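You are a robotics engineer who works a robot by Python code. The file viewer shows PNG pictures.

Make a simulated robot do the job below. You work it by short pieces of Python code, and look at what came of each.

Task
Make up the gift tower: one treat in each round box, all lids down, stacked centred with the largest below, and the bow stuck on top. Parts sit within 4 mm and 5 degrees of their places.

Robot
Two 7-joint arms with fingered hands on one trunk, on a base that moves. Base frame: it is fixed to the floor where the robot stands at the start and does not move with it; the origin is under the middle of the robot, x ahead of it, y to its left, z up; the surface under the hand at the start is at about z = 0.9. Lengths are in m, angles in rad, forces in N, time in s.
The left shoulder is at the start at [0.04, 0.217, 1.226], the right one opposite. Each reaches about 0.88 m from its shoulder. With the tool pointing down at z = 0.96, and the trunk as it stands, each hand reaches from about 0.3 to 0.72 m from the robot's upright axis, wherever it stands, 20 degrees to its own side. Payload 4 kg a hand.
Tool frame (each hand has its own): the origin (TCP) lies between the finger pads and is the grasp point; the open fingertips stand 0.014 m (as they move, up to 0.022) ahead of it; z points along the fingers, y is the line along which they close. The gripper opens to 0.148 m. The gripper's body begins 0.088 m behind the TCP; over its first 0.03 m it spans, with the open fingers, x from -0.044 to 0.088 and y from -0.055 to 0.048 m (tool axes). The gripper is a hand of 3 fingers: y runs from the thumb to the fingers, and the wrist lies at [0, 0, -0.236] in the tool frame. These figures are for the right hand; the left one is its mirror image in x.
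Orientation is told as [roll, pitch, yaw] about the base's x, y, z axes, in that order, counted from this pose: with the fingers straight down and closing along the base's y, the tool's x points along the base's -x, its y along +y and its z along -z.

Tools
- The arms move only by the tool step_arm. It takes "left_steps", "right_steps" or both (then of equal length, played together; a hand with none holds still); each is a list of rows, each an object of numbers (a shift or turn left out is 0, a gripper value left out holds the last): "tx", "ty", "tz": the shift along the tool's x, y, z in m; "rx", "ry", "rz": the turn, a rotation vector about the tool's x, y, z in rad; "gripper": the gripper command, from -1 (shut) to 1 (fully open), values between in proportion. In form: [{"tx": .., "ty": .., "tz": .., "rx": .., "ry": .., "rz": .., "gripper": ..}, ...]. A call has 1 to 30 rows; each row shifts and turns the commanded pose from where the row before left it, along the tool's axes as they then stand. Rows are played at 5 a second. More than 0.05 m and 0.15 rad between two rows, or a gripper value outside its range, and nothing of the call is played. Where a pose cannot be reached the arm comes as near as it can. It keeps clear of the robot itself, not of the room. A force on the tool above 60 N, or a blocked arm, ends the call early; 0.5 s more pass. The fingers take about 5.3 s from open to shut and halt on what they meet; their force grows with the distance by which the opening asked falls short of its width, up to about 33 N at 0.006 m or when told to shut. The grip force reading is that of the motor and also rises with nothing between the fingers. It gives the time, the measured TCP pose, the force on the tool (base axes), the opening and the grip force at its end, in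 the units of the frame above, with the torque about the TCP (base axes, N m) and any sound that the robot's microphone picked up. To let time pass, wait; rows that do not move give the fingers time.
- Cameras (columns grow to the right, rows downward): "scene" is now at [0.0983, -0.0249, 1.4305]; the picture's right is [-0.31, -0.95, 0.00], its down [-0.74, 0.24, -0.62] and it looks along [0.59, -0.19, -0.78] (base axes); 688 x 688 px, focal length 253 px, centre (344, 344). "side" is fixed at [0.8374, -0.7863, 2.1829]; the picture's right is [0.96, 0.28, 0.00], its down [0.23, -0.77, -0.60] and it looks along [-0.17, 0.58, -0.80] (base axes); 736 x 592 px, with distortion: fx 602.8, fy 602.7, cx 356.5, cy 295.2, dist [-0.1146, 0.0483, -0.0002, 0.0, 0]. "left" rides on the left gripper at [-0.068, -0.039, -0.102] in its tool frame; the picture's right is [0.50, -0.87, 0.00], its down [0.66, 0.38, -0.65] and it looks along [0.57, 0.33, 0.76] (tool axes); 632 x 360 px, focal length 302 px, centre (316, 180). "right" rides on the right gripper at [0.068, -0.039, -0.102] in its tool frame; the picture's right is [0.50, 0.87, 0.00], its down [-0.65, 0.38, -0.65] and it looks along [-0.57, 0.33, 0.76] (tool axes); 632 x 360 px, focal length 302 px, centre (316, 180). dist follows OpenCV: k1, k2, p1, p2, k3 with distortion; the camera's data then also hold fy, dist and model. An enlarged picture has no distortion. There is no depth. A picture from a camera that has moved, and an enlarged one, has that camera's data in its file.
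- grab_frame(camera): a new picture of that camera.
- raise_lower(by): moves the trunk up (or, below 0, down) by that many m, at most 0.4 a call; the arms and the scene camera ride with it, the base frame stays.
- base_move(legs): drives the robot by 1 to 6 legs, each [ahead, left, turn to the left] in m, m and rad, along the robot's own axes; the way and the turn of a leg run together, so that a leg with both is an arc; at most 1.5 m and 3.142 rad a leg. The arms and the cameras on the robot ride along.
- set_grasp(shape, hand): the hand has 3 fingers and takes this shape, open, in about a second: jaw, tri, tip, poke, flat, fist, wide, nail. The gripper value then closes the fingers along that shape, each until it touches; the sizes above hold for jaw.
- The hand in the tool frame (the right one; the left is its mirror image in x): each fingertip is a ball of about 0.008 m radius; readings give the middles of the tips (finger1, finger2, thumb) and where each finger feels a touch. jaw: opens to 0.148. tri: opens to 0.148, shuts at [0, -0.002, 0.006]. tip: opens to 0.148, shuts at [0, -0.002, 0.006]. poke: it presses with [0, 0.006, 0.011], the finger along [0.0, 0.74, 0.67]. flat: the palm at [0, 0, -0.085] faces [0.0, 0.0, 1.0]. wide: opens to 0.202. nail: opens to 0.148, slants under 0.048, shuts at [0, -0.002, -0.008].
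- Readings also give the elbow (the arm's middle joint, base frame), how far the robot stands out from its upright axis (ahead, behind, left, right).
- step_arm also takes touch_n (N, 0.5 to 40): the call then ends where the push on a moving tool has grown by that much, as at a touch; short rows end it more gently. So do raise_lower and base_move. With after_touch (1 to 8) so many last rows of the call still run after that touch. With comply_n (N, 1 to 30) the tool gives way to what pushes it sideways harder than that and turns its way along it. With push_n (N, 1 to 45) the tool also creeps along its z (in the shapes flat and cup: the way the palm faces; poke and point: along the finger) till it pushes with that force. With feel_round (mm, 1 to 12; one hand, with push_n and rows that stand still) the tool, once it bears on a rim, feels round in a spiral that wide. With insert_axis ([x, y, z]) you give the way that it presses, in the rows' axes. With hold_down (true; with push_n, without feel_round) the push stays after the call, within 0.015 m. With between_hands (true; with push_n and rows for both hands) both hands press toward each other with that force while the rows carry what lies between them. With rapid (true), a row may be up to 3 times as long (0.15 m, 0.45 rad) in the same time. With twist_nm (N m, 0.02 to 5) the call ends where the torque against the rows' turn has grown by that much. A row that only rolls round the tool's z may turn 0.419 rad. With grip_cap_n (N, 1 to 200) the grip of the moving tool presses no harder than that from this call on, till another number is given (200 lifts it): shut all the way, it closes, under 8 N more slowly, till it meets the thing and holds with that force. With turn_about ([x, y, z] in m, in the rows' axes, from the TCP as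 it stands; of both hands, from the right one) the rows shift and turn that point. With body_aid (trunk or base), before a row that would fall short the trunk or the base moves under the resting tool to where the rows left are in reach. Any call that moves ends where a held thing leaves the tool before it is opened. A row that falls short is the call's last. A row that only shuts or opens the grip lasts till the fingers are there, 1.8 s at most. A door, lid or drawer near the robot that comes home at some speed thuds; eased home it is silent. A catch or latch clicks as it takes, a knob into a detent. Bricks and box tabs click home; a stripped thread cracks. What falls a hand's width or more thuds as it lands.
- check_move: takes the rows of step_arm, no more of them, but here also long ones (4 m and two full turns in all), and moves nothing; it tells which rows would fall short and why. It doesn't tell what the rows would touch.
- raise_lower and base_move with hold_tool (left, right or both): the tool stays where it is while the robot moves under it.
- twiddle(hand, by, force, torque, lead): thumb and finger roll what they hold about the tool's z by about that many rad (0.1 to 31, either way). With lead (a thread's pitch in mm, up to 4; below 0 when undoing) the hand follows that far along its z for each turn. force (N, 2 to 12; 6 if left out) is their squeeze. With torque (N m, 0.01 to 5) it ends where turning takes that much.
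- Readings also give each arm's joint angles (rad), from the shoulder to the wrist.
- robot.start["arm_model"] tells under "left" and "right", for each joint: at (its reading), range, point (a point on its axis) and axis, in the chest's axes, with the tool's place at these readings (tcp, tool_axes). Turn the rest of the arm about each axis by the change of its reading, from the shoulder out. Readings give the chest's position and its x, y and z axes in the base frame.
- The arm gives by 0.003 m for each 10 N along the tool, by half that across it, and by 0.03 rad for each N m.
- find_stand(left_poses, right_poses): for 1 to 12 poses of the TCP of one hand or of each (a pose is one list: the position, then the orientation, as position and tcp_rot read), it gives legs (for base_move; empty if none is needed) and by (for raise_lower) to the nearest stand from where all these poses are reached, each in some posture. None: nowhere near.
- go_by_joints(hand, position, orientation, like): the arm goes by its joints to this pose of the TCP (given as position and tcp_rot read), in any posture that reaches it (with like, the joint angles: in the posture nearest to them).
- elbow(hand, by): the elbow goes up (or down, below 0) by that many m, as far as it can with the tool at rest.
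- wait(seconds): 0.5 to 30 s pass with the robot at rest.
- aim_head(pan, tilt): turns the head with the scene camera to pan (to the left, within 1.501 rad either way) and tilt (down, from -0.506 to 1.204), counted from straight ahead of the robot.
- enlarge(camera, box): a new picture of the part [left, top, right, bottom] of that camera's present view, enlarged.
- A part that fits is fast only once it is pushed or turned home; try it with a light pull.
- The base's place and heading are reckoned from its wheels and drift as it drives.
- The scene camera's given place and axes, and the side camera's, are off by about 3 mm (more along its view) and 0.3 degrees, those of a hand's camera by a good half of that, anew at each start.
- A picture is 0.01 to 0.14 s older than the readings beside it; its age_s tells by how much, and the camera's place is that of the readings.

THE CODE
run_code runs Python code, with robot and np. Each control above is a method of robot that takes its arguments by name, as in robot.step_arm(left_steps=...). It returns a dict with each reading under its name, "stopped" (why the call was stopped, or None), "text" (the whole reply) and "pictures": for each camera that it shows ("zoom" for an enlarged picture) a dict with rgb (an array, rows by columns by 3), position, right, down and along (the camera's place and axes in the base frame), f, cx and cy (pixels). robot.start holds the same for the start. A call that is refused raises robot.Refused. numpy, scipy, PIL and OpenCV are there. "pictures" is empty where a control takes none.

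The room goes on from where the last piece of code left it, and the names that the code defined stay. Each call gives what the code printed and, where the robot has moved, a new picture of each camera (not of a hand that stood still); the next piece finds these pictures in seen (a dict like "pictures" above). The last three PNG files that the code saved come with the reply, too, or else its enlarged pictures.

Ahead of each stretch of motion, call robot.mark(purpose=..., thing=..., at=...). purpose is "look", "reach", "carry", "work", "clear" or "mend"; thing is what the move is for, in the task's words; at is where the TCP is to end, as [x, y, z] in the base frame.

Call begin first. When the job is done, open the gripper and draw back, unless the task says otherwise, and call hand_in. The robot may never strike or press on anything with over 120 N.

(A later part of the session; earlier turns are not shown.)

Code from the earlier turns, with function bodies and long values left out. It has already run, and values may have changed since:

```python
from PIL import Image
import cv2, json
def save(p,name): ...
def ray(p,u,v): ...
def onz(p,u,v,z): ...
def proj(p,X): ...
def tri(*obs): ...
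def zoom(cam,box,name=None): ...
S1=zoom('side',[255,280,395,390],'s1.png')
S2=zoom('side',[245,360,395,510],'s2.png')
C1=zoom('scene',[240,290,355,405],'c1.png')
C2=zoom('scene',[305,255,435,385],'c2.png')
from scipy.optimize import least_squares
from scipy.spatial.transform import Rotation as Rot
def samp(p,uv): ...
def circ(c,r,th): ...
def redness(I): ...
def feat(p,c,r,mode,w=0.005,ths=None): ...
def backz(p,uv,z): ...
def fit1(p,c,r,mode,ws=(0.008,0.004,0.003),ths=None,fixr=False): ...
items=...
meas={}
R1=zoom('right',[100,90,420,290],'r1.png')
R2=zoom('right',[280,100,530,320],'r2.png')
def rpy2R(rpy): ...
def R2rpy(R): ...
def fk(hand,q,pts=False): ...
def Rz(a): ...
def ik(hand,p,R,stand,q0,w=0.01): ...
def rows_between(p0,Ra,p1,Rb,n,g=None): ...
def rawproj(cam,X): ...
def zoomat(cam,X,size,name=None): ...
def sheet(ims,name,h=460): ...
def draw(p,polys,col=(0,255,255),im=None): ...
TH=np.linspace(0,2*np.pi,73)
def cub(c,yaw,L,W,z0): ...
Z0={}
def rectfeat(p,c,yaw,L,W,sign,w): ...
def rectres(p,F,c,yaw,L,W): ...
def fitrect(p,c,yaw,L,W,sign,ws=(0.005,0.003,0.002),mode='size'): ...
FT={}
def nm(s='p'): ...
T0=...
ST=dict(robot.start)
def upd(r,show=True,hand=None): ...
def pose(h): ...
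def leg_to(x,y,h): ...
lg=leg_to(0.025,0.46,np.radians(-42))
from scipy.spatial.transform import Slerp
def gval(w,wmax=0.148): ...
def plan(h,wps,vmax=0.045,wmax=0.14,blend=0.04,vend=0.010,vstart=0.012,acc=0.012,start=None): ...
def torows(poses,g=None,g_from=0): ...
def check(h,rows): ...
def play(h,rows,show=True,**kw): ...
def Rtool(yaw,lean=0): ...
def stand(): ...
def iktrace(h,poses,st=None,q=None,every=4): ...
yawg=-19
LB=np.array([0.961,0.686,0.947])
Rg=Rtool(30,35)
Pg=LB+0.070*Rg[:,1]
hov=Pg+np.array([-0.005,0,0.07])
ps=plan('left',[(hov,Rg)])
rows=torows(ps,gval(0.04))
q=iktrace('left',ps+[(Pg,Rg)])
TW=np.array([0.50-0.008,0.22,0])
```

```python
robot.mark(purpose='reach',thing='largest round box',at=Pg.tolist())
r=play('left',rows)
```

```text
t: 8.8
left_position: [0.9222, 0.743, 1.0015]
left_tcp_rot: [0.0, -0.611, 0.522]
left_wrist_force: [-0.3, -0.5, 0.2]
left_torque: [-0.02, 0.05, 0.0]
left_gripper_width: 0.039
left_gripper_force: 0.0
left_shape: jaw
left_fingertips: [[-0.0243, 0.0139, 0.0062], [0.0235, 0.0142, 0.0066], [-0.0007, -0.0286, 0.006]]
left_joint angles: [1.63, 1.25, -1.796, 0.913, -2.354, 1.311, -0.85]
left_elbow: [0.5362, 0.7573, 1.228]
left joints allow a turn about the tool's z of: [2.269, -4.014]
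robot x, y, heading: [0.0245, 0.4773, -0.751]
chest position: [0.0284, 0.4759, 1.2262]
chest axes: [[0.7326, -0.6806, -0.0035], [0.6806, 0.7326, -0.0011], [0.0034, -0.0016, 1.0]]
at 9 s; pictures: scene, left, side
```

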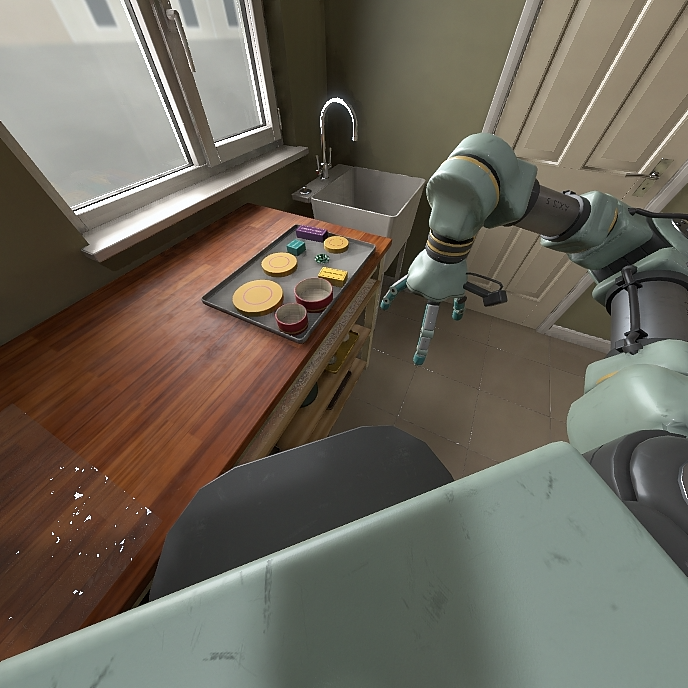

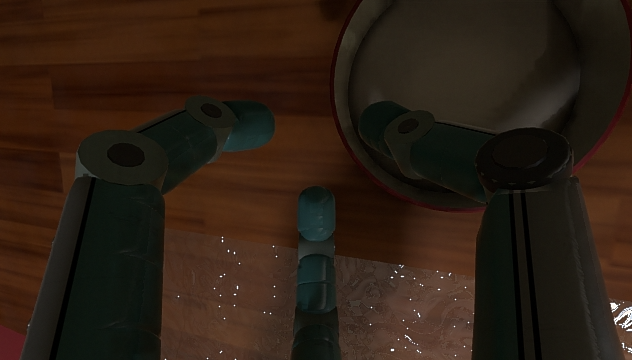

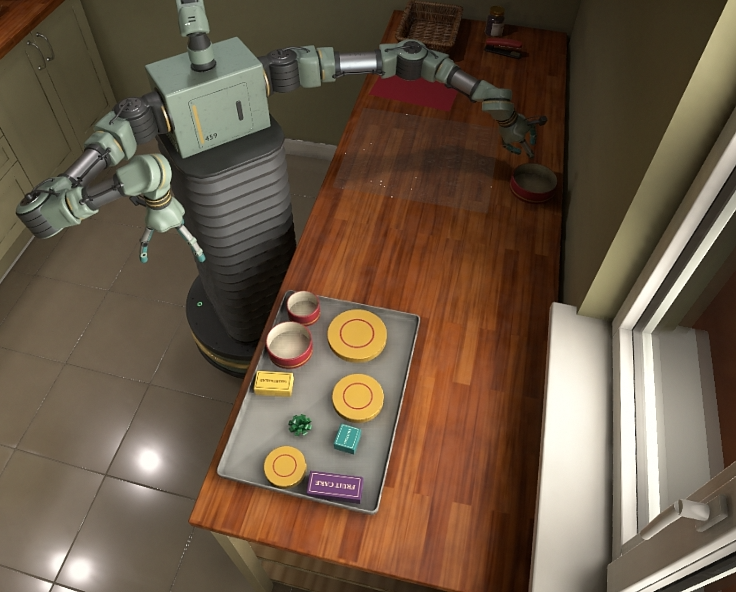

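```python
pl=seen['left']
f=fit1(pl,LB,0.067,'inner',ws=(0.012,0.006,0.003)); print(f)
f2=fit1(pl,f[0],0.067,'inner',ws=(0.004,0.003),fixr=True); print(f2)
def tool_cam(h,p,ps=None):
    P,R=ps or pose(h); q=dict(p); q['position']=R.T@(p['position']-P)
    for k in('right','down','along'): q[k]=R.T@p[k]
    return q
tc=tool_cam('left',pl); print({k:tc[k] for k in('position','right','down','along')})
def onx(p,u,v,x):
    o,d=ray(p,u,v); return o+d*(x-o[0])/d[0]
print('w=.039',[onx(tc,u,v,x) for u,v,x in [(408,125,-0.008),(521,153,-0.0095),(384,124,0)]])
print('open',[onx(tc,u,v,x) for u,v,x in [(561,61,-0.008),(588,147,-0.0095),(540,57,0)]])
print(proj(tc,np.array(ST['left_fingertips'])),proj(tc,np.array(robot.start['left_fingertips'])))
def bright(p,g=0.6):
    q=dict(p); q['rgb']=(255*(p['rgb']/255.)**g).astype(np.uint8); return q
zz=zoomat('side',(0.94,0.73,1.02),0.25)
sheet([draw(bright(pl),[circ(f2[0],0.067,TH)]),bright(zz)],nm(),560)
```

```text
(array([0.9667, 0.6859, 0.947 ]), np.float64(0.0686659316441286), np.float64(0.00010253746726791857), 69)
(array([0.9661, 0.6866, 0.9514]), 0.067, np.float64(8.997081567299614e-05), 68)
{'position': array([-0.0699, -0.0373, -0.1017]), 'right': array([ 0.4993, -0.8664,  0.0004]), 'down': array([ 0.6532,  0.376 , -0.6572]), 'along': array([0.5692, 0.3285, 0.7537])}
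w=.039 [array([-0.008 , -0.0377, -0.012 ]), array([-0.0095, -0.0581, -0.044 ]), array([ 0.    , -0.0294,  0.0074])]
open [array([-0.008 , -0.0824, -0.0143]), array([-0.0095, -0.0687, -0.0491]), array([ 0.    , -0.0858,  0.0042])]
[[263.5606 126.6634]
 [320.0676 198.1848]
 [382.1278 125.3055]] [[120.3648  59.7623]
 [319.7895 261.9215]
 [524.4962  63.7638]]
at 9 s; pictures: p_005.png
```

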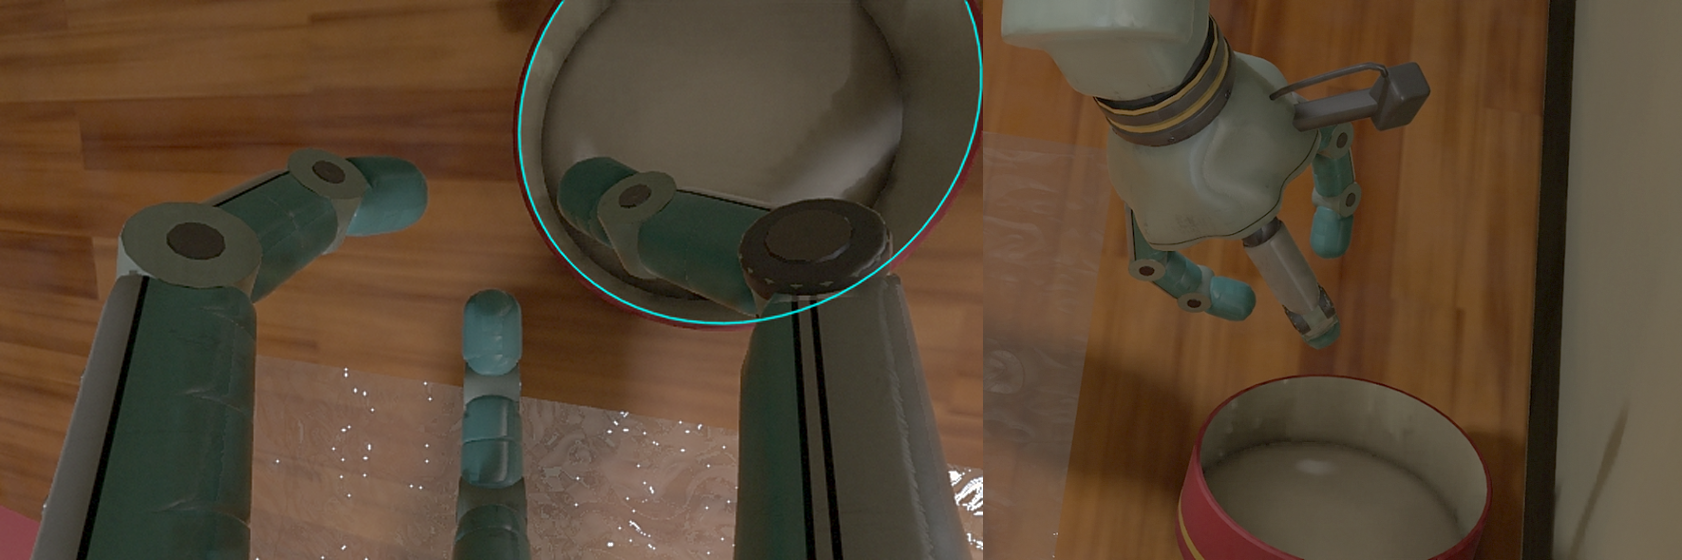

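```python
for h in('left','right'):
    t0=tool_cam(h,robot.start['pictures'][h],(np.array(robot.start[h+'_position']),rpy2R(robot.start[h+'_tcp_rot'])))
    print(h,'start',t0['position'],t0['right'],t0['along'])
    for i in range(2):
        r=robot.grab_frame(camera=h); p=r['pictures'][h]; t1=tool_cam(h,p); print(h,'now  ',t1['position'],t1['right'],t1['along'],p['position'],p['along'],p['right'])
print(r.keys()); print(ST['right_position'],ST['right_tcp_rot'])
p=robot.grab_frame(camera='scene')['pictures']['scene']; print({k:v for k,v in p.items() if k!='rgb'})
def rel(a,b):
    Ra=np.array([a['right'],a['down'],a['along']]); return Ra@(b['position']-a['position']),Ra@b['along'],Ra@b['right']
print(rel(robot.start['pictures']['scene'],robot.start['pictures']['right']))
print(rel(p,r['pictures']['right']))
```

```text
left start [-0.0666 -0.037  -0.1025] [ 0.4995 -0.8663  0.0032] [0.5652 0.3287 0.7566]
left now   [-0.0699 -0.0373 -0.1017] [ 0.4993 -0.8664  0.0004] [0.5692 0.3285 0.7537] [0.9398 0.7101 1.1249] [-0.1931  0.2679 -0.9439] [ 0.0777 -0.9548 -0.2868]
left now   [-0.0699 -0.0373 -0.1017] [ 0.4993 -0.8664  0.0004] [0.5692 0.3285 0.7537] [0.9398 0.7101 1.1249] [-0.1931  0.2679 -0.9439] [ 0.0777 -0.9548 -0.2868]
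right start [ 0.0687 -0.0399 -0.1031] [0.501  0.8655 0.0017] [-0.5673  0.3268  0.7559]
right now   [ 0.0664 -0.0401 -0.1014] [ 0.4999  0.8661 -0.0018] [-0.5645  0.3274  0.7578] [0.0409 0.0538 1.1778] [ 0.6353 -0.1457 -0.7585] [0.2236 0.9747 0.0001]
right now   [ 0.0664 -0.0401 -0.1014] [ 0.4999  0.8661 -0.0018] [-0.5645  0.3274  0.7578] [0.0409 0.0538 1.1778] [ 0.6353 -0.1457 -0.7585] [0.2236 0.9747 0.0001]
dict_keys(['stopped', 'text', 'taken', 'pictures'])
[0.1167, 0.0378, 1.0763] [-0.002, 0.0, -0.749]
{'position': array([0.0807, 0.3963, 1.4306]), 'right': array([-0.8746, -0.4848,  0.0022]), 'down': array([-0.3794,  0.6816, -0.6257]), 'along': array([ 0.3019, -0.5481, -0.7801]), 'f': 253.3, 'cx': 344.0, 'cy': 344.0, 'age_s': 0.1}
(array([ 0.2006, -0.0601,  0.3711]), array([-0.4874,  0.1331,  0.863 ]), array([-0.6669,  0.5813, -0.4663]))
(array([ 0.2003, -0.0602,  0.3729]), array([-0.4867,  0.1343,  0.8634]), array([-0.6681,  0.5795, -0.4668]))
at 9 s; pictures: none, as the robot has not moved
```

```python
LB=np.array([0.965,0.686,0.9445]); Pg=LB+0.070*Rg[:,1]; Pg[2]=0.934
rows=torows(plan('left',[(Pg,Rg)],vmax=0.025,vend=0.006))+[{},{'gripper':-1}]
r=play('left',rows,grip_cap_n=22)
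```

```text
t: 12.1
left_position: [0.9296, 0.7505, 0.9353]
left_tcp_rot: [0.0, -0.611, 0.522]
left_wrist_force: [-0.7, -0.2, 0.4]
left_mean force: [-0.05, 0.0, 0.35]
left_torque: [-0.03, 0.0, 0.0]
left_gripper_width: 0.0037
left_gripper_force: 22.2
left_shape: jaw
left_fingertips: [[-0.0047, 0.0041, 0.004], [0.0053, 0.0038, 0.0051], [0.0, -0.008, 0.0051]]
left_touch: [-, -, [0.0003, -0.0024, 0.0051]]
left_joint angles: [1.424, 1.183, -1.752, 0.763, -2.224, 1.108, -0.796]
left_elbow: [0.5448, 0.7375, 1.1981]
left joints allow a turn about the tool's z of: [2.269, -3.84]
robot x, y, heading: [0.0245, 0.4773, -0.751]
chest position: [0.0288, 0.4757, 1.2262]
chest axes: [[0.7326, -0.6806, -0.0039], [0.6806, 0.7326, -0.0013], [0.0037, -0.0017, 1.0]]
at 12 s; pictures: scene, left, side
```

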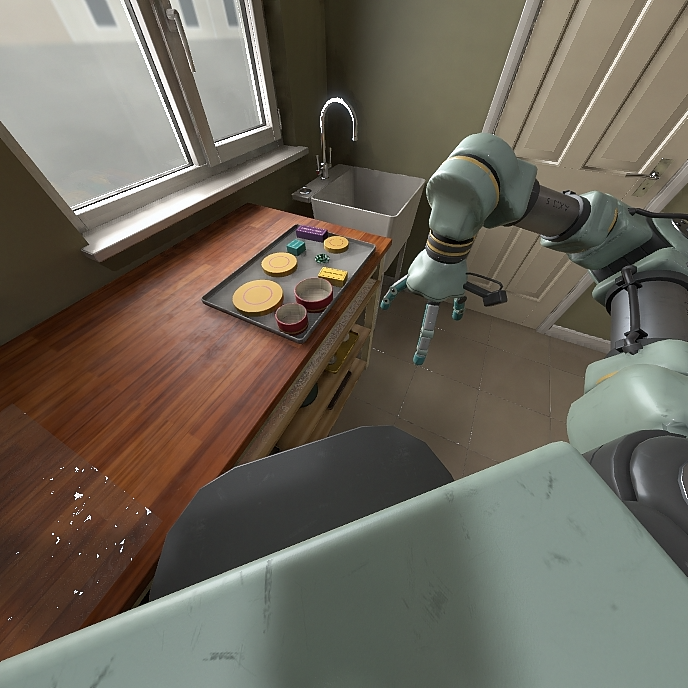

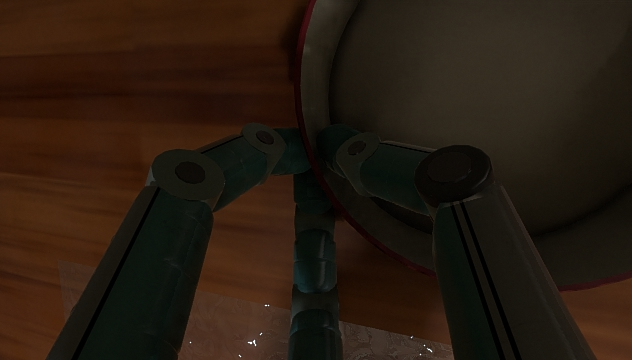

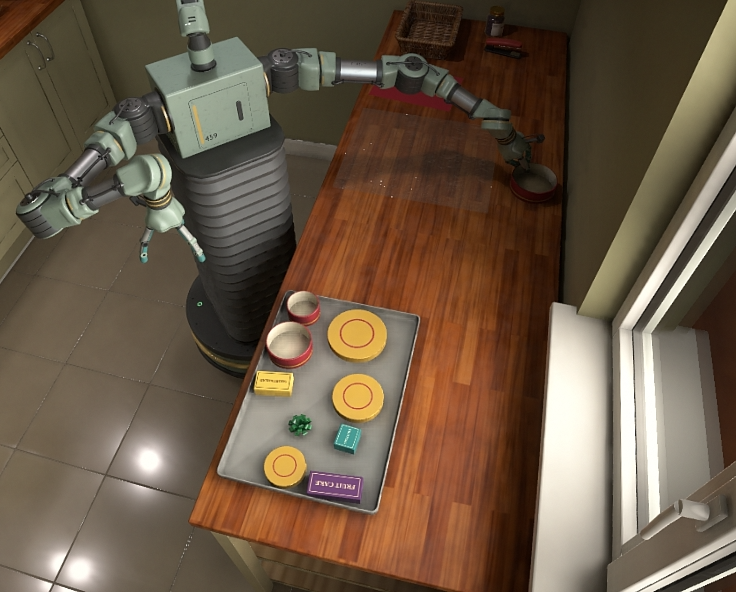

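```python
pl0=seen['left']
Rp=Rtool(5,35); Pp=TW+0.07*Rp[:,1]; Pp[2]=0.934
robot.mark(purpose='carry',thing='largest round box',at=Pp.tolist())
P,R=pose('left')
r=play('left',torows(plan('left',[(P+[-0.006,-0.004,0.04],R)],vmax=0.02)))
sheet([bright(pl0),bright(r['pictures']['left']),bright(zoomat('side',(0.96,0.70,0.97),0.2))],nm(),360)
```

```text
t: 13.2
left_position: [0.9215, 0.7476, 0.9742]
left_tcp_rot: [0.003, -0.609, 0.522]
left_wrist_force: [0.8, 0.1, -0.5]
left_torque: [0.04, 0.01, 0.02]
left_gripper_width: 0.0032
left_gripper_force: 22.2
left_shape: jaw
left_fingertips: [[-0.0047, 0.0041, 0.004], [0.0053, 0.0038, 0.0051], [0.0, -0.008, 0.0051]]
left_touch: [-, -, [0.0007, -0.0024, 0.0047]]
left_joint angles: [1.593, 1.237, -1.857, 0.894, -2.286, 1.216, -0.791]
left_elbow: [0.5372, 0.7601, 1.2207]
left joints allow a turn about the tool's z of: [2.269, -4.014]
robot x, y, heading: [0.0245, 0.4773, -0.751]
chest position: [0.0288, 0.4756, 1.2264]
chest axes: [[0.7326, -0.6806, -0.0039], [0.6806, 0.7326, -0.0012], [0.0037, -0.0017, 1.0]]
Traceback (most recent call last):
  File "code19", line 7, in <module>
    sheet([bright(pl0),bright(r['pictures']['left']),bright(zoomat('side',(0.96,0.70,0.97),0.2))],nm(),360)
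                              ~~~~~~~~~~~~~^^^^^^^^
KeyError: 'left'
at 13 s; pictures: scene, left, side
```

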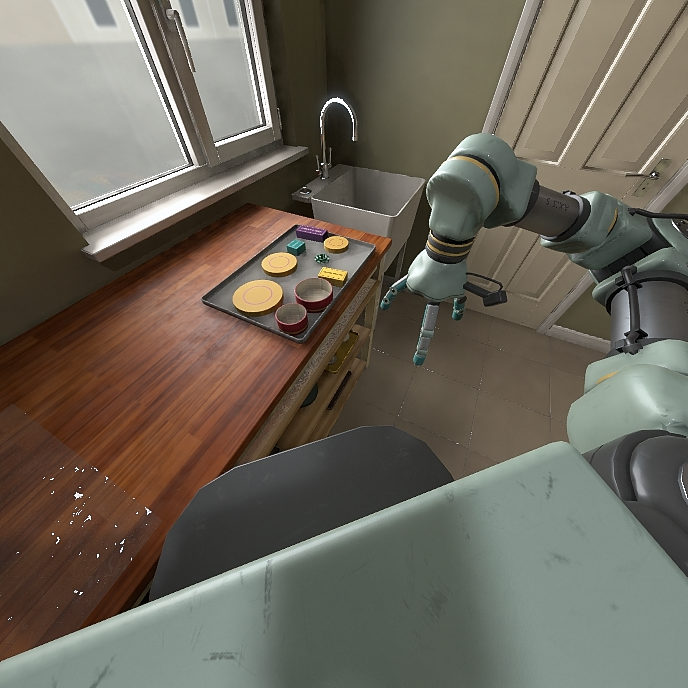

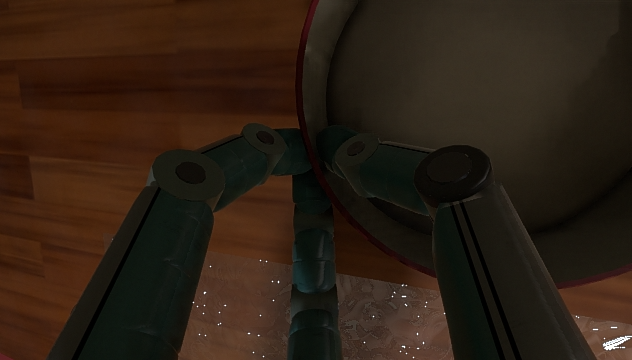

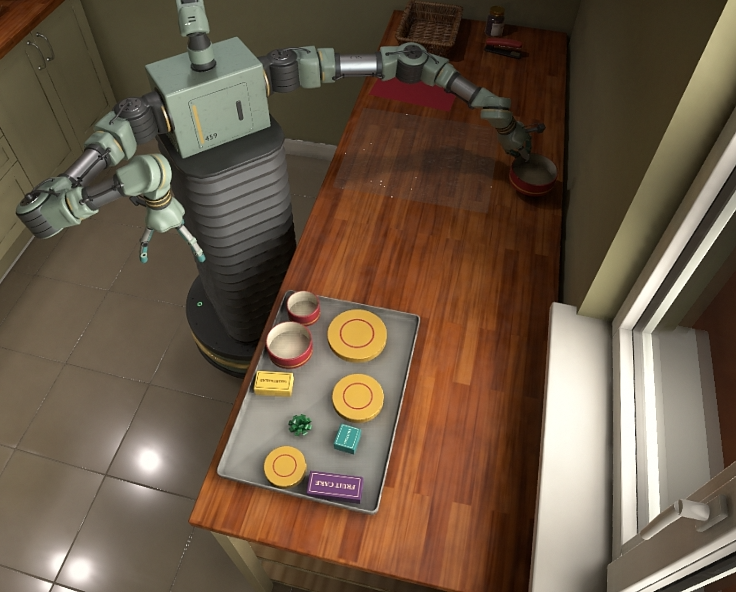

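```python
P,R=pose('left')
ps=plan('left',[(Pp+[0,0,0.05],Rp),(Pp+[0,0,0.008],Rp)],vmax=0.04,vend=0.008,acc=0.008); rows=torows(ps); check('left',rows)
r=play('left',rows,show=False)
def line(h,d,n):
    P,R=pose(h); v=R.T@np.array(d,float)/n
    return [dict(tx=float(v[0]),ty=float(v[1]),tz=float(v[2])) for _ in range(n)]
if not r['stopped']:
    r=play('left',line('left',[0,0,-0.012],6),touch_n=2.5)
```

```text
21 rows: every row is in reach
left fingertips at the last pose, as now bent (base frame): [[0.494, 0.293, 0.942], [0.486, 0.292, 0.936], [0.491, 0.281, 0.938]]
t: 20.3
left_position: [0.4878, 0.2877, 0.9329]
left_tcp_rot: [-0.002, -0.613, 0.086]
left_wrist_force: [-0.5, 0.9, 0.6]
left_torque: [-0.05, 0.01, 0.0]
left_gripper_width: 0.0032
left_gripper_force: 22.4
left_shape: jaw
left_fingertips: [[-0.0047, 0.0041, 0.004], [0.0049, 0.0042, 0.0037], [0.0, -0.008, 0.0051]]
left_touch: [-, -, [-0.0005, -0.0029, 0.005]]
left_joint angles: [1.695, 0.374, -2.08, 2.121, -2.712, 2.028, 0.403]
left_elbow: [0.5338, 0.4522, 1.254]
left joints allow a turn about the tool's z of: [3.84, -2.793]
robot x, y, heading: [0.0245, 0.4773, -0.751]
chest position: [0.0274, 0.4745, 1.2251]
chest axes: [[0.7327, -0.6806, -0.0041], [0.6806, 0.7327, 0.0009], [0.0024, -0.0035, 1.0]]
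stopped in row 6 (left hand): the force on the tool changed by as much as was asked; the commanded pose now lies on the row's line, as far along as the tool got
STOPPED stopped in row 6 (left hand): the force on the tool changed by as much as was asked; the commanded pose now lies on the row's line, as far along as the tool got
at 20 s; pictures: scene, left, side
```

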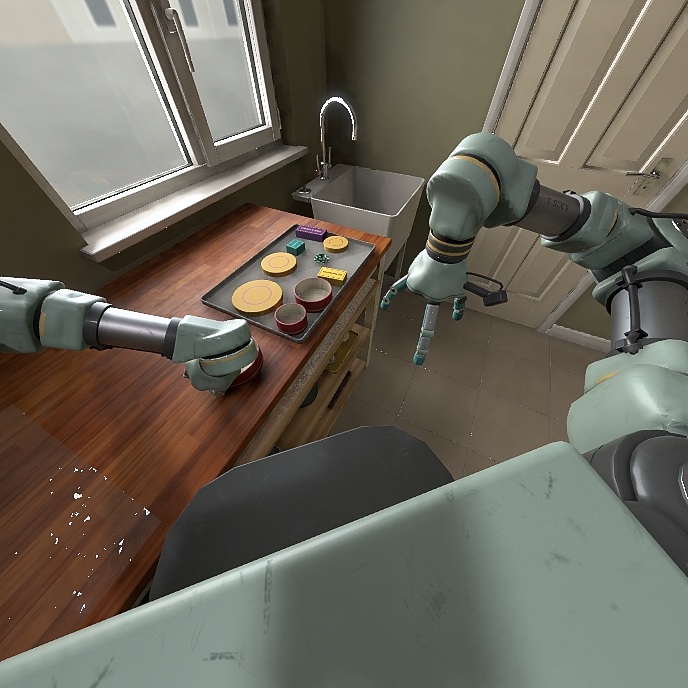

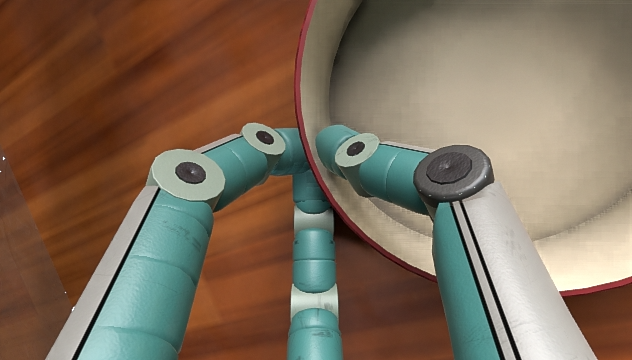

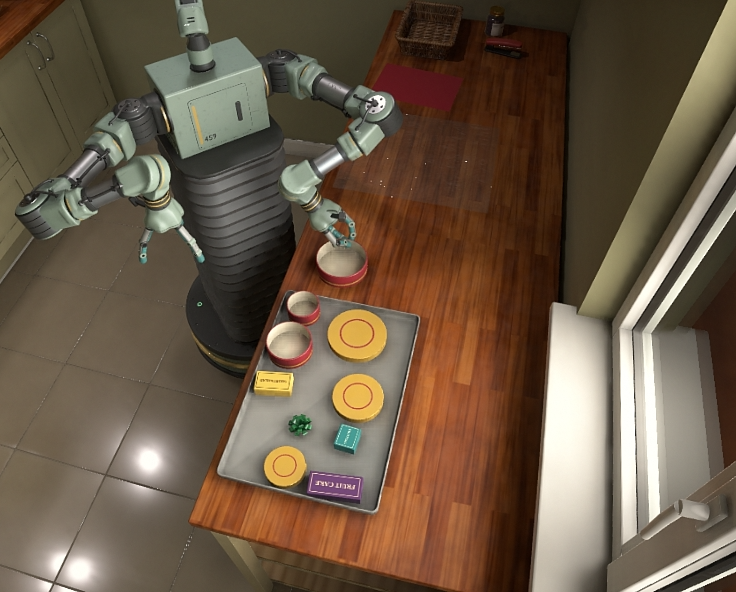

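```python
for st in [(0.035,0.0,np.radians(20),0),(0.035,0.0,np.radians(15),0)]:
    print(st); q=np.array(ST['right_joint angles'])
    for n,p,yw in [('fruit',(0.662,-0.375,0.935),9),('tower',(0.494,0.22,0.935),40),('truf',(0.654,-0.27,0.935),0),('Sbox',(0.444,0.037,0.96),10),('short',(0.445,-0.18,0.935),13),('Mbox',(0.447,-0.077,0.94),0),('Llid',(0.596,0.004,0.92),10),('Mlid',(0.647,-0.163,0.92),0),('Slid',(0.542,-0.371,0.92),60),('Slid',(0.542,-0.371,0.92),-60),('top',(0.494,0.22,1.1),40)]:
        q,e,a=ik('right',p,Rtool(yw),st,q); print('  ',n,q.round(2),round(e,4))
x,y,hd,_=stand()
park=np.r_[np.array([x,y])+Rz(hd)[:2,:2]@[0.42,0.38],1.09]; Rk=Rtool(np.degrees(hd)+40,0)
P,R=pose('left')
ps=plan('left',[(P+[0,0,0.06],R),(park,Rk)],blend=0.025); rows_park=torows(ps); check('left',rows_park); print(park)
```

```text
(0.035, 0.0, np.float64(0.3490658503988659), 0)
   fruit [ 1.26  1.23 -1.32  1.29 -2.23  1.82  1.24] 0.0008
   tower [ 1.36  0.06 -1.44  1.36 -2.46  2.01  1.83] 0.0003
   truf [ 1.26  1.12 -1.31  1.48 -2.3   1.88  1.66] 0.0004
   Sbox [ 1.28  0.54 -1.32  2.11 -2.53  2.23  2.47] 0.0005
   short [ 1.13  1.22 -1.28  2.38 -2.39  1.94  2.2 ] 0.0004
   Mbox [ 1.19  0.88 -1.29  2.3  -2.49  2.12  2.56] 0.0002
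   Llid [ 1.3   0.61 -1.37  1.6  -2.44  1.98  2.06] 0.0005
   Mlid [ 1.26  0.93 -1.33  1.54 -2.36  1.9   1.89] 0.0001
   Slid [ 1.18  1.53 -1.41  1.84 -2.13  1.63  0.71] 0.0004
   Slid [ 1.15  1.53 -1.37  1.83 -2.13  1.63  2.79] 0.0008
   top [ 1.8   0.06 -1.58  1.33 -2.    1.99  1.84] 0.0011
(0.035, 0.0, np.float64(0.2617993877991494), 0)
   fruit [ 1.3   1.09 -1.33  1.22 -2.27  1.86  1.2 ] 0.0009
   tower [ 1.36 -0.05 -1.44  1.26 -2.48  2.01  1.75] 0.0003
   truf [ 1.29  0.98 -1.3   1.39 -2.35  1.93  1.61] 0.0004
   Sbox [ 1.28  0.43 -1.31  2.04 -2.57  2.27  2.39] 0.0005
   short [ 1.13  1.09 -1.25  2.32 -2.44  2.03  2.12] 0.0003
   Mbox [ 1.18  0.76 -1.26  2.23 -2.55  2.2   2.46] 0.0002
   Llid [ 1.29  0.48 -1.34  1.51 -2.5   2.02  1.98] 0.0006
   Mlid [ 1.26  0.79 -1.29  1.45 -2.43  1.96  1.82] 0.0001
   Slid [ 1.2   1.39 -1.37  1.79 -2.19  1.71  0.67] 0.0004
   Slid [ 1.05  1.38 -1.2   1.78 -2.23  1.76  2.72] 0.0008
   top [ 1.76 -0.05 -1.51  1.22 -2.11  2.07  1.73] 0.0012
10 rows: every row is in reach
left fingertips at the last pose, as now bent (base frame): [[0.595, 0.473, 1.086], [0.585, 0.474, 1.086], [0.59, 0.462, 1.085]]
[0.5908 0.4685 1.09  ]
at 20 s; pictures: scene, side
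```

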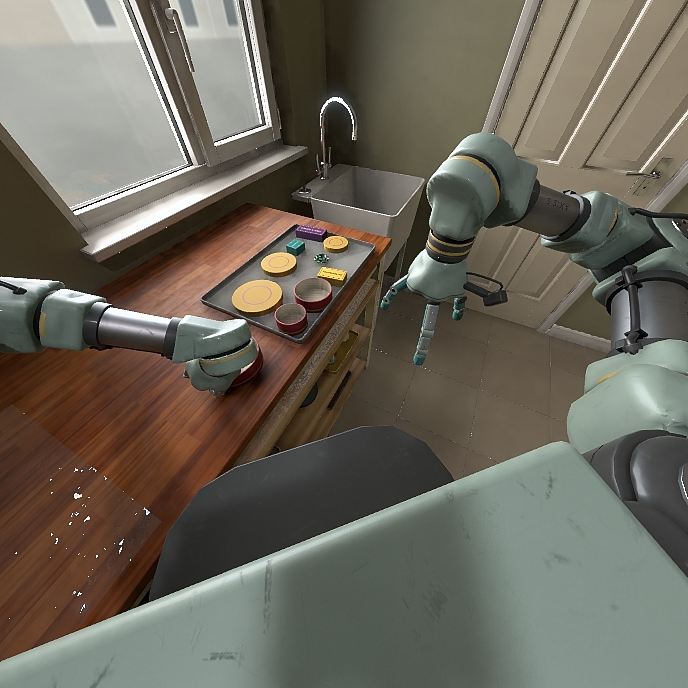

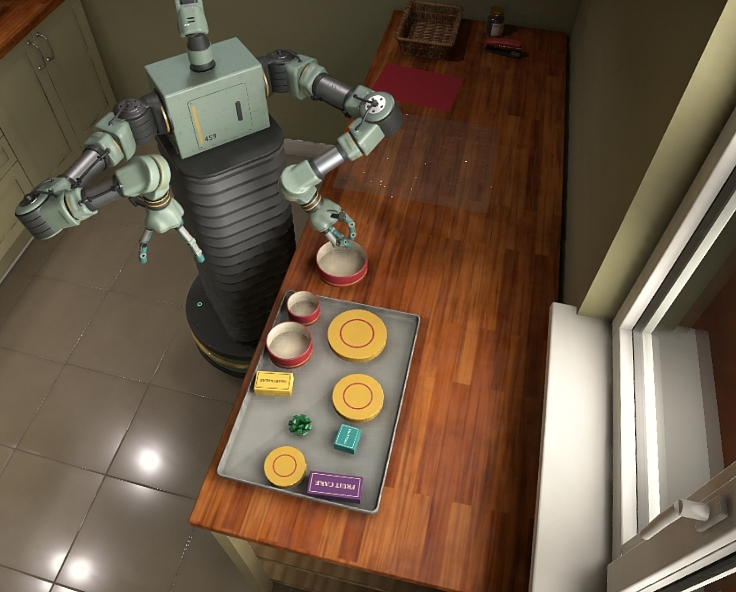

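```python
robot.mark(purpose='clear',thing='largest round box',at=park.tolist())
r=play('left',[{'gripper':gval(0.03)}]+rows_park,show=False)
print(ST['left_position'],ST['left_gripper_width'])
if not r['stopped']:
    robot.mark(purpose='reach',thing='treat (fruit cake)',at=[0.662,-0.375,0.935])
    r=upd(robot.base_move(legs=[leg_to(0.028,0.035,np.radians(20))]))
```

```text
[0.5884, 0.4679, 1.0915] 0.03
t: 28.0
left_position: [0.2955, 0.5378, 1.091]
left_tcp_rot: [-0.003, 0.003, 1.043]
left_wrist_force: [-0.6, 0.1, 0.0]
left_torque: [0.0, -0.02, -0.02]
left_gripper_width: 0.03
left_gripper_force: 0.1
left_shape: jaw
left_fingertips: [[-0.0194, 0.0116, 0.0069], [0.0204, 0.0109, 0.0055], [0.0003, -0.0227, 0.006]]
left_joint angles: [2.121, 1.161, -1.941, 1.929, -1.983, 1.993, -0.794]
left_elbow: [0.0252, 0.6149, 1.3056]
right_position: [0.4598, -0.0813, 1.0767]
right_tcp_rot: [-0.001, 0.003, 0.344]
right_wrist_force: [-0.3, -0.3, -0.5]
right_torque: [-0.02, -0.03, 0.01]
right_gripper_width: 0.1481
right_gripper_force: 0.1
right_shape: jaw
right_fingertips: [[0.0714, 0.0409, 0.0063], [-0.0707, 0.0402, 0.0065], [0.0, -0.0824, 0.006]]
right_joint angles: [1.541, 0.997, -1.194, 2.258, -2.229, 2.347, 1.984]
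right_elbow: [0.4447, -0.3516, 1.2299]
robot x, y, heading: [0.0241, 0.0368, 0.341]
chest position: [0.0288, 0.0439, 1.2243]
chest axes: [[0.9421, 0.3353, -0.0035], [-0.3353, 0.9421, -0.0014], [0.0029, 0.0025, 1.0]]
cut short: leg 1
at 28 s; pictures: scene, right, left, side
```

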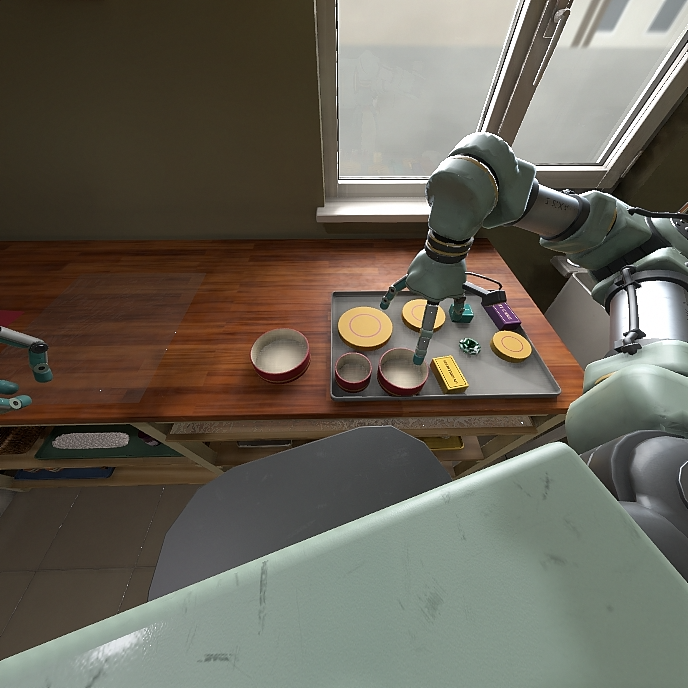

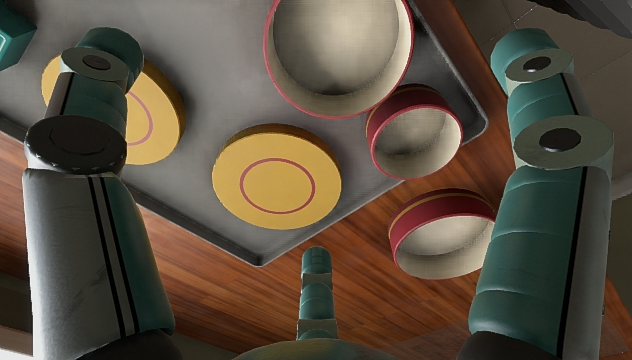

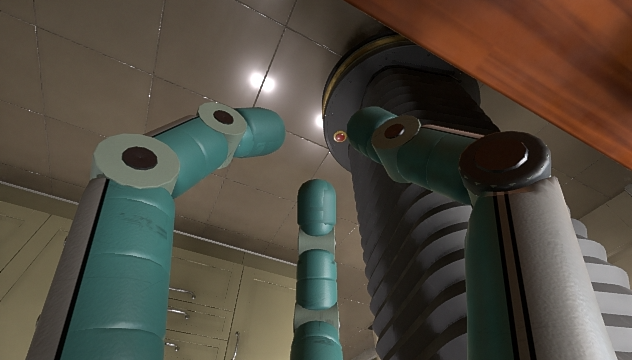

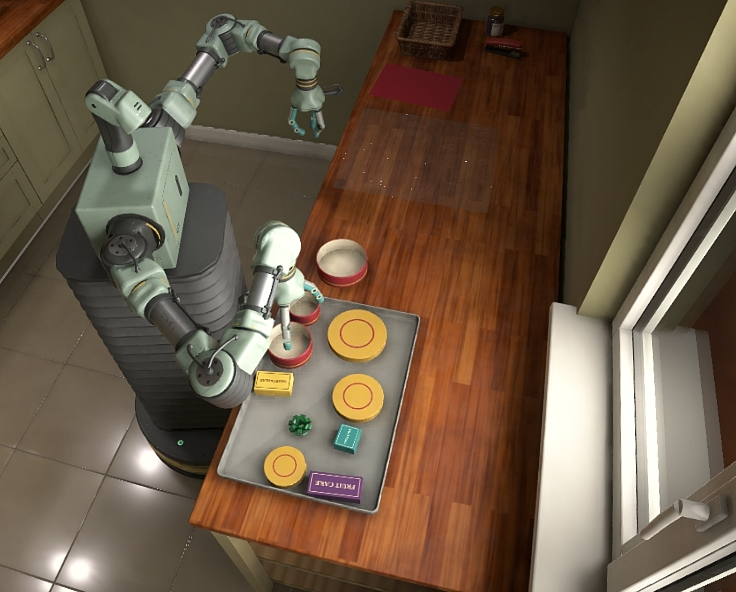

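```python
print(r['stopped'],{k:v for k,v in r.items() if 'cut' in k or 'sound' in k})
OBJ={}
for n in ('Llid','Mlid','Slid','Sbox','Mbox'):
    OBJ[n]=dict(kind=items[n][2],x=np.r_[meas[n][2][0]-[0,0,0.002],meas[n][0][1]])
OBJ['Lbox']=dict(kind='inner',x=np.array([0.50,0.218,0.945,0.067]))
for n in T0:
    f=FT[n,'side']; OBJ[n]=dict(kind='rect',sign=T0[n][4],x=np.r_[f[0][:2]-[0.002,0.001],0.935,f[1:4]])
def getfeat(p,n,shift=np.zeros(3),ws=None):
    o=OBJ[n]; x=o['x']
    if o['kind']=='rect':
        f=fitrect(p,x[:3]+shift,*x[3:],o['sign'],ws=ws or (0.003,0.003,0.002),mode='pos'); return f[5],f[0],f[4]
    c,rr,e,k=fit1(p,x[:3]+shift,x[3],o['kind'],ws=ws or (0.012,0.006,0.004))
    uv=feat(p,c,rr,o['kind'],0.004); d=np.linalg.norm(backz(p,uv,c[2])[:,:2]-c[:2],axis=1)-rr
    return uv[abs(d)<max(3*e,0.00025)],np.r_[c,rr],e
def norm_feat(p,F):
    F=F.copy(); F[:,-2]=(F[:,-2]-p['cx'])/p['f']; F[:,-1]=(F[:,-1]-p['cy'])/p['f']; return F
def camRt(p): return np.array(p['position']),Rot.from_matrix(np.array([p['right'],p['down'],p['along']]).T).as_matrix()
VIEWS=[]
def addview(cam,pics,standid,shift=np.zeros(3),ws=None,minn=25):
    v=dict(cam=cam,stand=standid,obs={},tcp=pose('right'),t=ST['t'])
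    for n,p in pics.items():
        try: F,c,e=getfeat(p,n,shift,ws)
        except Exception as ex: print(cam,n,'fail',ex); continue
        print(cam,n,c,round(e*1000,3),len(F))
        if len(F)>=minn and e<0.00025: v['obs'][n]=norm_feat(p,F)
        v['given']=camRt(p)
    v['d']=np.zeros(6); VIEWS.append(v); return v
addview('side',{'Llid':S1,'Mlid':S2,'Slid':S2,'Sbox':S1,'Mbox':S1,**{n:Z0[n]['side'] for n in T0},'Lbox':zoomat('side',OBJ['Lbox']['x'][:3],0.2)},0,np.array([0.002,0.002,0]))
addview('scene',{'Llid':C1,'Mlid':C2,'Slid':C2,'Sbox':C1,'Mbox':C1,**{n:Z0[n]['scene'] for n in ('short','truf')}},0,np.array([0,-0.003,0]))
addview('right',{'Mlid':R1,'Llid':R2,'Mbox':R2,'Slid':R1,'short':Z0['short']['right']},0,np.array([-0.003,0,0]),ws=(0.004,0.003))
VIEWS[-1]['tcp']=(np.array(robot.start['right_position']),rpy2R(robot.start['right_tcp_rot']))
PS={n:zoomat('scene',OBJ[n]['x'][:3],0.2) for n in OBJ}
for n in ('Llid','Slid','Sbox','Lbox'): print(n,getfeat(PS[n],n,ws=(0.018,0.01,0.005))[1]-OBJ[n]['x'])
PR={n:zoomat('right',OBJ[n]['x'][:3],0.18) for n in ('Llid','Sbox','Mbox','Lbox')}
for n in PR: print(n,getfeat(PR[n],n,ws=(0.018,0.01,0.005))[1]-OBJ[n]['x'])
sheet([PS['fruit'],PS['Lbox']],nm(),688)
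```

```text
None {'cut short': 'leg 1'}
side Llid [0.6036 0.0069 0.9241 0.0412] 0.026 120
side Mlid [ 0.6549 -0.1601  0.9245  0.033 ] 0.018 120
side Slid [ 0.5506 -0.3679  0.9239  0.0247] 0.015 120
side Sbox [0.4505 0.0397 0.9477 0.039 ] 0.071 116
side Mbox [ 0.4543 -0.0743  0.948   0.0529] 0.082 119
side short [ 0.4547 -0.184   0.935 ] 0.021 60
side truf [ 0.6627 -0.2677  0.935 ] 0.05 60
side fruit [ 0.6699 -0.3812  0.935 ] 0.031 60
side Lbox [0.4987 0.2161 0.945  0.0669] 0.088 120
scene Llid [0.6044 0.0029 0.9241 0.0416] 0.062 120
scene Mlid [ 0.6549 -0.1651  0.9245  0.0332] 0.061 120
scene Slid [ 0.5493 -0.3738  0.9239  0.0249] 0.039 120
scene Sbox [0.4512 0.0357 0.9477 0.0393] 0.051 120
scene Mbox [ 0.4543 -0.079   0.948   0.0534] 0.074 120
scene short [ 0.4532 -0.1886  0.935 ] 0.141 45
scene truf [ 0.6625 -0.2735  0.935 ] 0.164 60
right Mlid [ 0.6492 -0.1617  0.9245  0.0328] 0.055 106
right Llid [0.5983 0.004  0.9241 0.041 ] 0.059 119
right Mbox [ 0.4504 -0.0765  0.948   0.0527] 0.126 113
right Slid [ 0.5464 -0.3686  0.9239  0.0247] 0.037 86
right short [ 0.4501 -0.1857  0.935 ] 0.139 60
Llid [-0.0056  0.0026  0.      0.0003]
Slid [-0.0061  0.0014  0.      0.0001]
Sbox [-0.0057  0.0022  0.      0.0003]
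Lbox [-0.0071 -0.0007  0.      0.0005]
Llid [-0.0115  0.0033  0.     -0.0004]
Sbox [-0.0095  0.0031  0.     -0.0003]
Mbox [-0.0093  0.0044  0.     -0.0006]
Lbox [-0.0118 -0.0047  0.     -0.0009]
at 28 s; pictures: p_006.png
```

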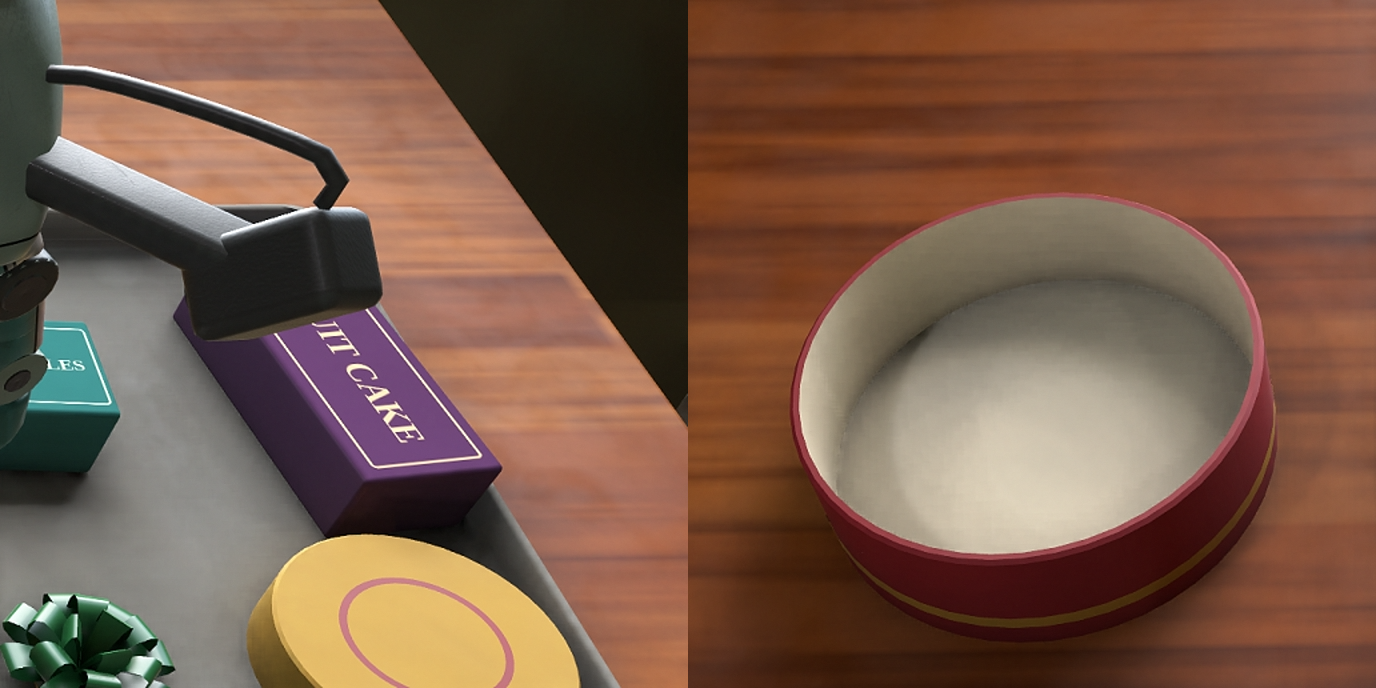

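```python
addview('scene',{n:PS[n] for n in ('Llid','Slid','Sbox','Mbox','Lbox','short','fruit')},2,np.array([-0.006,0.002,0]),ws=(0.004,0.003,0.002))
addview('right',PR,2,np.array([-0.0105,0.002,0]),ws=(0.008,0.004,0.003))
CAL={'mount':{c:np.zeros(6) for c in('side','scene','right')},'st0':np.array([-0.006,0.003,0.])}
for n in OBJ: OBJ[n]['x'][:2]+=CAL['st0'][:2]
def truecam(cam,given,standid=2,d=np.zeros(6),cal=None):
    cal=cal or CAL; o,R=given; m=cal['mount'][cam]+d
    o=o+R@m[:3]; R=R@Rot.from_rotvec(m[3:]).as_matrix()
    if standid==0 or cam=='side':
        A=Rz(cal['st0'][2]); o=A@o+np.r_[cal['st0'][:2],0]; R=A@R
    return o,R
def ascam(o,R,p=None):
    q=dict(p) if p else dict(f=1.,cx=0.,cy=0.); q.update(position=o,right=R[:,0],down=R[:,1],along=R[:,2]); return q
def objres(q,F,kind,x):
    if kind=='rect': return rectres(q,F,x[:3],*x[3:])
    return np.linalg.norm(backz(q,F,x[2])[:,:2]-x[:2],axis=1)-x[3]
def BA(verbose=True):
    names=[n for n in OBJ if any(n in v['obs'] for v in VIEWS)]
    x0=np.concatenate([CAL['st0']]+[CAL['mount'][c] for c in('side','scene','right')]+[v['d'] for v in VIEWS]+[OBJ[n]['x'] for n in names])
    def unpack(x):
        cal={'st0':x[:3],'mount':{c:x[3+6*i:9+6*i] for i,c in enumerate(('side','scene','right'))}}; k=21
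        ds=[x[k+6*i:k+6*i+6] for i in range(len(VIEWS))]; k+=6*len(VIEWS); ob={}
        for n in names: m=len(OBJ[n]['x']); ob[n]=x[k:k+m]; k+=m
        return cal,ds,ob
    def f(x,det=False):
        cal,ds,ob=unpack(x); out=[cal['st0']/0.02]; D={}
        for c,s in(('side',1),('scene',1),('right',0.55)): out.append(cal['mount'][c]/(s*np.array([.003,.003,.006,.005,.005,.005])))
        for i,(v,d) in enumerate(zip(VIEWS,ds)):
            out.append(d/({'side':np.ones(6)*1e-5,'scene':np.array([.0004]*3+[.0008]*3),'right':np.array([.0007]*3+[.0015]*3)}[v['cam']]))
            q=ascam(*truecam(v['cam'],v['given'],v['stand'],d,cal))
            for n,F in v['obs'].items():
                e=objres(q,F,OBJ[n]['kind'],ob[n]); D[i,n]=np.sqrt(np.mean(e**2))
                out.append(e/(0.00012 if OBJ[n]['kind']=='inner' else 0.00005)/np.sqrt(len(e)))
        return D if det else np.concatenate(out)
    s=least_squares(f,x0,x_scale=0.001); cal,ds,ob=unpack(s.x.copy()); CAL.update(cal)
    sd=np.sqrt(np.diag(np.linalg.inv(s.jac.T@s.jac))); sc,_,so=unpack(sd)
    for v,d in zip(VIEWS,ds): v['d']=d
    for n in names: OBJ[n]['x']=ob[n]
    if verbose:
        D=f(s.x,True); print('cost',s.cost,'st0',cal['st0'])
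        for c in cal['mount']: print(c,(cal['mount'][c]*1000).round(1),'+-',(sc['mount'][c]*1000).round(1))
        for i,v in enumerate(VIEWS): print(i,v['cam'],(v['d']*1000).round(1),{n:round(D[i,n]*1000,2) for n in v['obs']}.__repr__().replace('np.float64',''))
        for n in names: print(n,ob[n],(so[n][:3]*1000).round(1))
BA()
def corr(cam,p,d=np.zeros(6)): return ascam(*truecam(cam,camRt(p),2,d),p)
```

```text
scene Llid [0.5979 0.0066 0.9241 0.0415] 0.063 120
scene Slid [ 0.5433 -0.3693  0.9239  0.0248] 0.036 120
scene Sbox [0.445  0.0389 0.9477 0.0393] 0.063 120
scene Mbox [ 0.4482 -0.0755  0.948   0.0533] 0.061 111
scene Lbox [0.4929 0.2173 0.945  0.0675] 0.099 120
scene short [ 0.4472 -0.1847  0.935 ] 0.146 60
scene fruit [ 0.6625 -0.3826  0.935 ] 0.031 46
right Llid [0.5921 0.0073 0.9241 0.0407] 0.022 120
right Sbox [0.4412 0.0398 0.9477 0.0386] 0.061 115
right Mbox [ 0.4449 -0.0729  0.948   0.0524] 0.06 83
right Lbox [0.4882 0.2133 0.945  0.0661] 0.147 91
cost 17.223629568520032 st0 [-0.0053  0.0032  0.0003]
side [-1.4  1.   0.4  0.  -2.2  0.6] +- [2.4 1.9 5.2 1.  1.6 1.8]
scene [-2.7  2.5  2.2 -0.9  1.9 -4.1] +- [1.9 1.6 2.6 1.  1.5 1.7]
right [-0.8  0.7 -2.   0.6  0.9  0.2] +- [1.4 1.4 2.3 1.2 1.7 1.7]
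0 side [-0.  0.  0.  0. -0.  0.] {'Llid': (0.03), 'Mlid': (0.03), 'Slid': (0.03), 'Sbox': (0.09), 'Mbox': (0.1), 'short': (0.03), 'truf': (0.01), 'fruit': (0.08), 'Lbox': (0.11)}
1 scene [-0.1  0.  -0.  -0.1 -0.1 -0.3] {'Llid': (0.04), 'Mlid': (0.03), 'Slid': (0.03), 'Sbox': (0.08), 'Mbox': (0.08), 'short': (0.01), 'truf': (0.04)}
2 right [-0.2 -0.3  0.4  0.7  0.2  1. ] {'Mlid': (0.05), 'Llid': (0.06), 'Mbox': (0.17), 'Slid': (0.04), 'short': (0.03)}
3 scene [0.  0.  0.  0.1 0.1 0.2] {'Llid': (0.05), 'Slid': (0.03), 'Sbox': (0.04), 'Mbox': (0.07), 'Lbox': (0.09), 'short': (0.02), 'fruit': (0.13)}
4 right [ 0.   0.4 -0.5 -0.5  0.1 -1. ] {'Llid': (0.03), 'Sbox': (0.09), 'Mbox': (0.11), 'Lbox': (0.16)}
Llid [0.594  0.0082 0.9238 0.0412] [1.8 1.8 2.5]
Mlid [ 0.6455 -0.1585  0.9238  0.033 ] [1.9 1.7 2.5]
Slid [ 0.5415 -0.3665  0.9237  0.0247] [1.8 2.  2.5]
Sbox [0.4412 0.0402 0.9484 0.0389] [1.7 1.8 2.5]
Mbox [ 0.4451 -0.0733  0.9484  0.0529] [1.7 1.7 2.5]
Lbox [0.4889 0.2173 0.9444 0.0669] [1.9 2.2 2.5]
short [ 0.4453 -0.1826  0.9345  0.2229  0.0765  0.0391] [1.7 1.7 2.5]
truf [ 0.6534 -0.2663  0.9346  1.5523  0.046   0.0377] [1.9 1.9 2.5]
fruit [ 0.6607 -0.3797  0.9346  0.1639  0.1025  0.0392] [2.  2.1 2.5]
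at 28 s; pictures: none, as the robot has not moved
```

```python
def cz(cam,X,size): return corr(cam,zoomat(cam,X,size))
def rectify(p,c,half,z,res=0.0002):
    n=int(2*half/res); a=(np.arange(n)+0.5)*res-half
    Yg,Xg=np.meshgrid(c[1]-a,c[0]-a)   # up = +x, left = +y
    I=np.nan_to_num(samp(p,proj(p,np.stack([Xg,Yg,np.full_like(Xg,z)],-1)))).astype(np.uint8); I=np.ascontiguousarray(I)
    for g in np.arange(-1,1.5,0.01):
        i=int(round((c[0]+half-g)/res)); j=int(round((c[1]+half-g)/res))
        if 0<=i<n: I[i,::6]=(0,255,255); cv2.putText(I,f'{g:.2f}',(2,i-2),0,0.35,(255,255,255))
        if 0<=j<n: I[::6,j]=(0,255,255); cv2.putText(I,f'{g:.2f}',(j+2,12),0,0.35,(255,255,255))
    return I
a=cz('side',(0.47,-0.42,0.92),0.15); b=cz('scene',(0.47,-0.42,0.92),0.15); a2=cz('side',(0.66,-0.40,0.92),0.15)
sheet([rectify(a,(0.45,-0.41),0.055,0.92),rectify(b,(0.45,-0.41),0.055,0.92),rectify(a2,(0.66,-0.40),0.055,0.92)],nm(),550)
def lidpoly(c,r,h): return [circ(c,r,TH),circ(np.array(c)-[0,0,h],r,TH)]
x=OBJ['Llid']['x']; y=OBJ['Lbox']['x']
sheet([draw(corr('scene',PS['Llid']),lidpoly(x[:3],0.073,0.020)),draw(corr('scene',PS['Lbox']),lidpoly(y[:3],0.069,0.045)+[circ(y[:3]-[0,0,0.043],0.067,TH)])],nm(),800)
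```

```text
at 28 s; pictures: p_007.png, p_008.png
```

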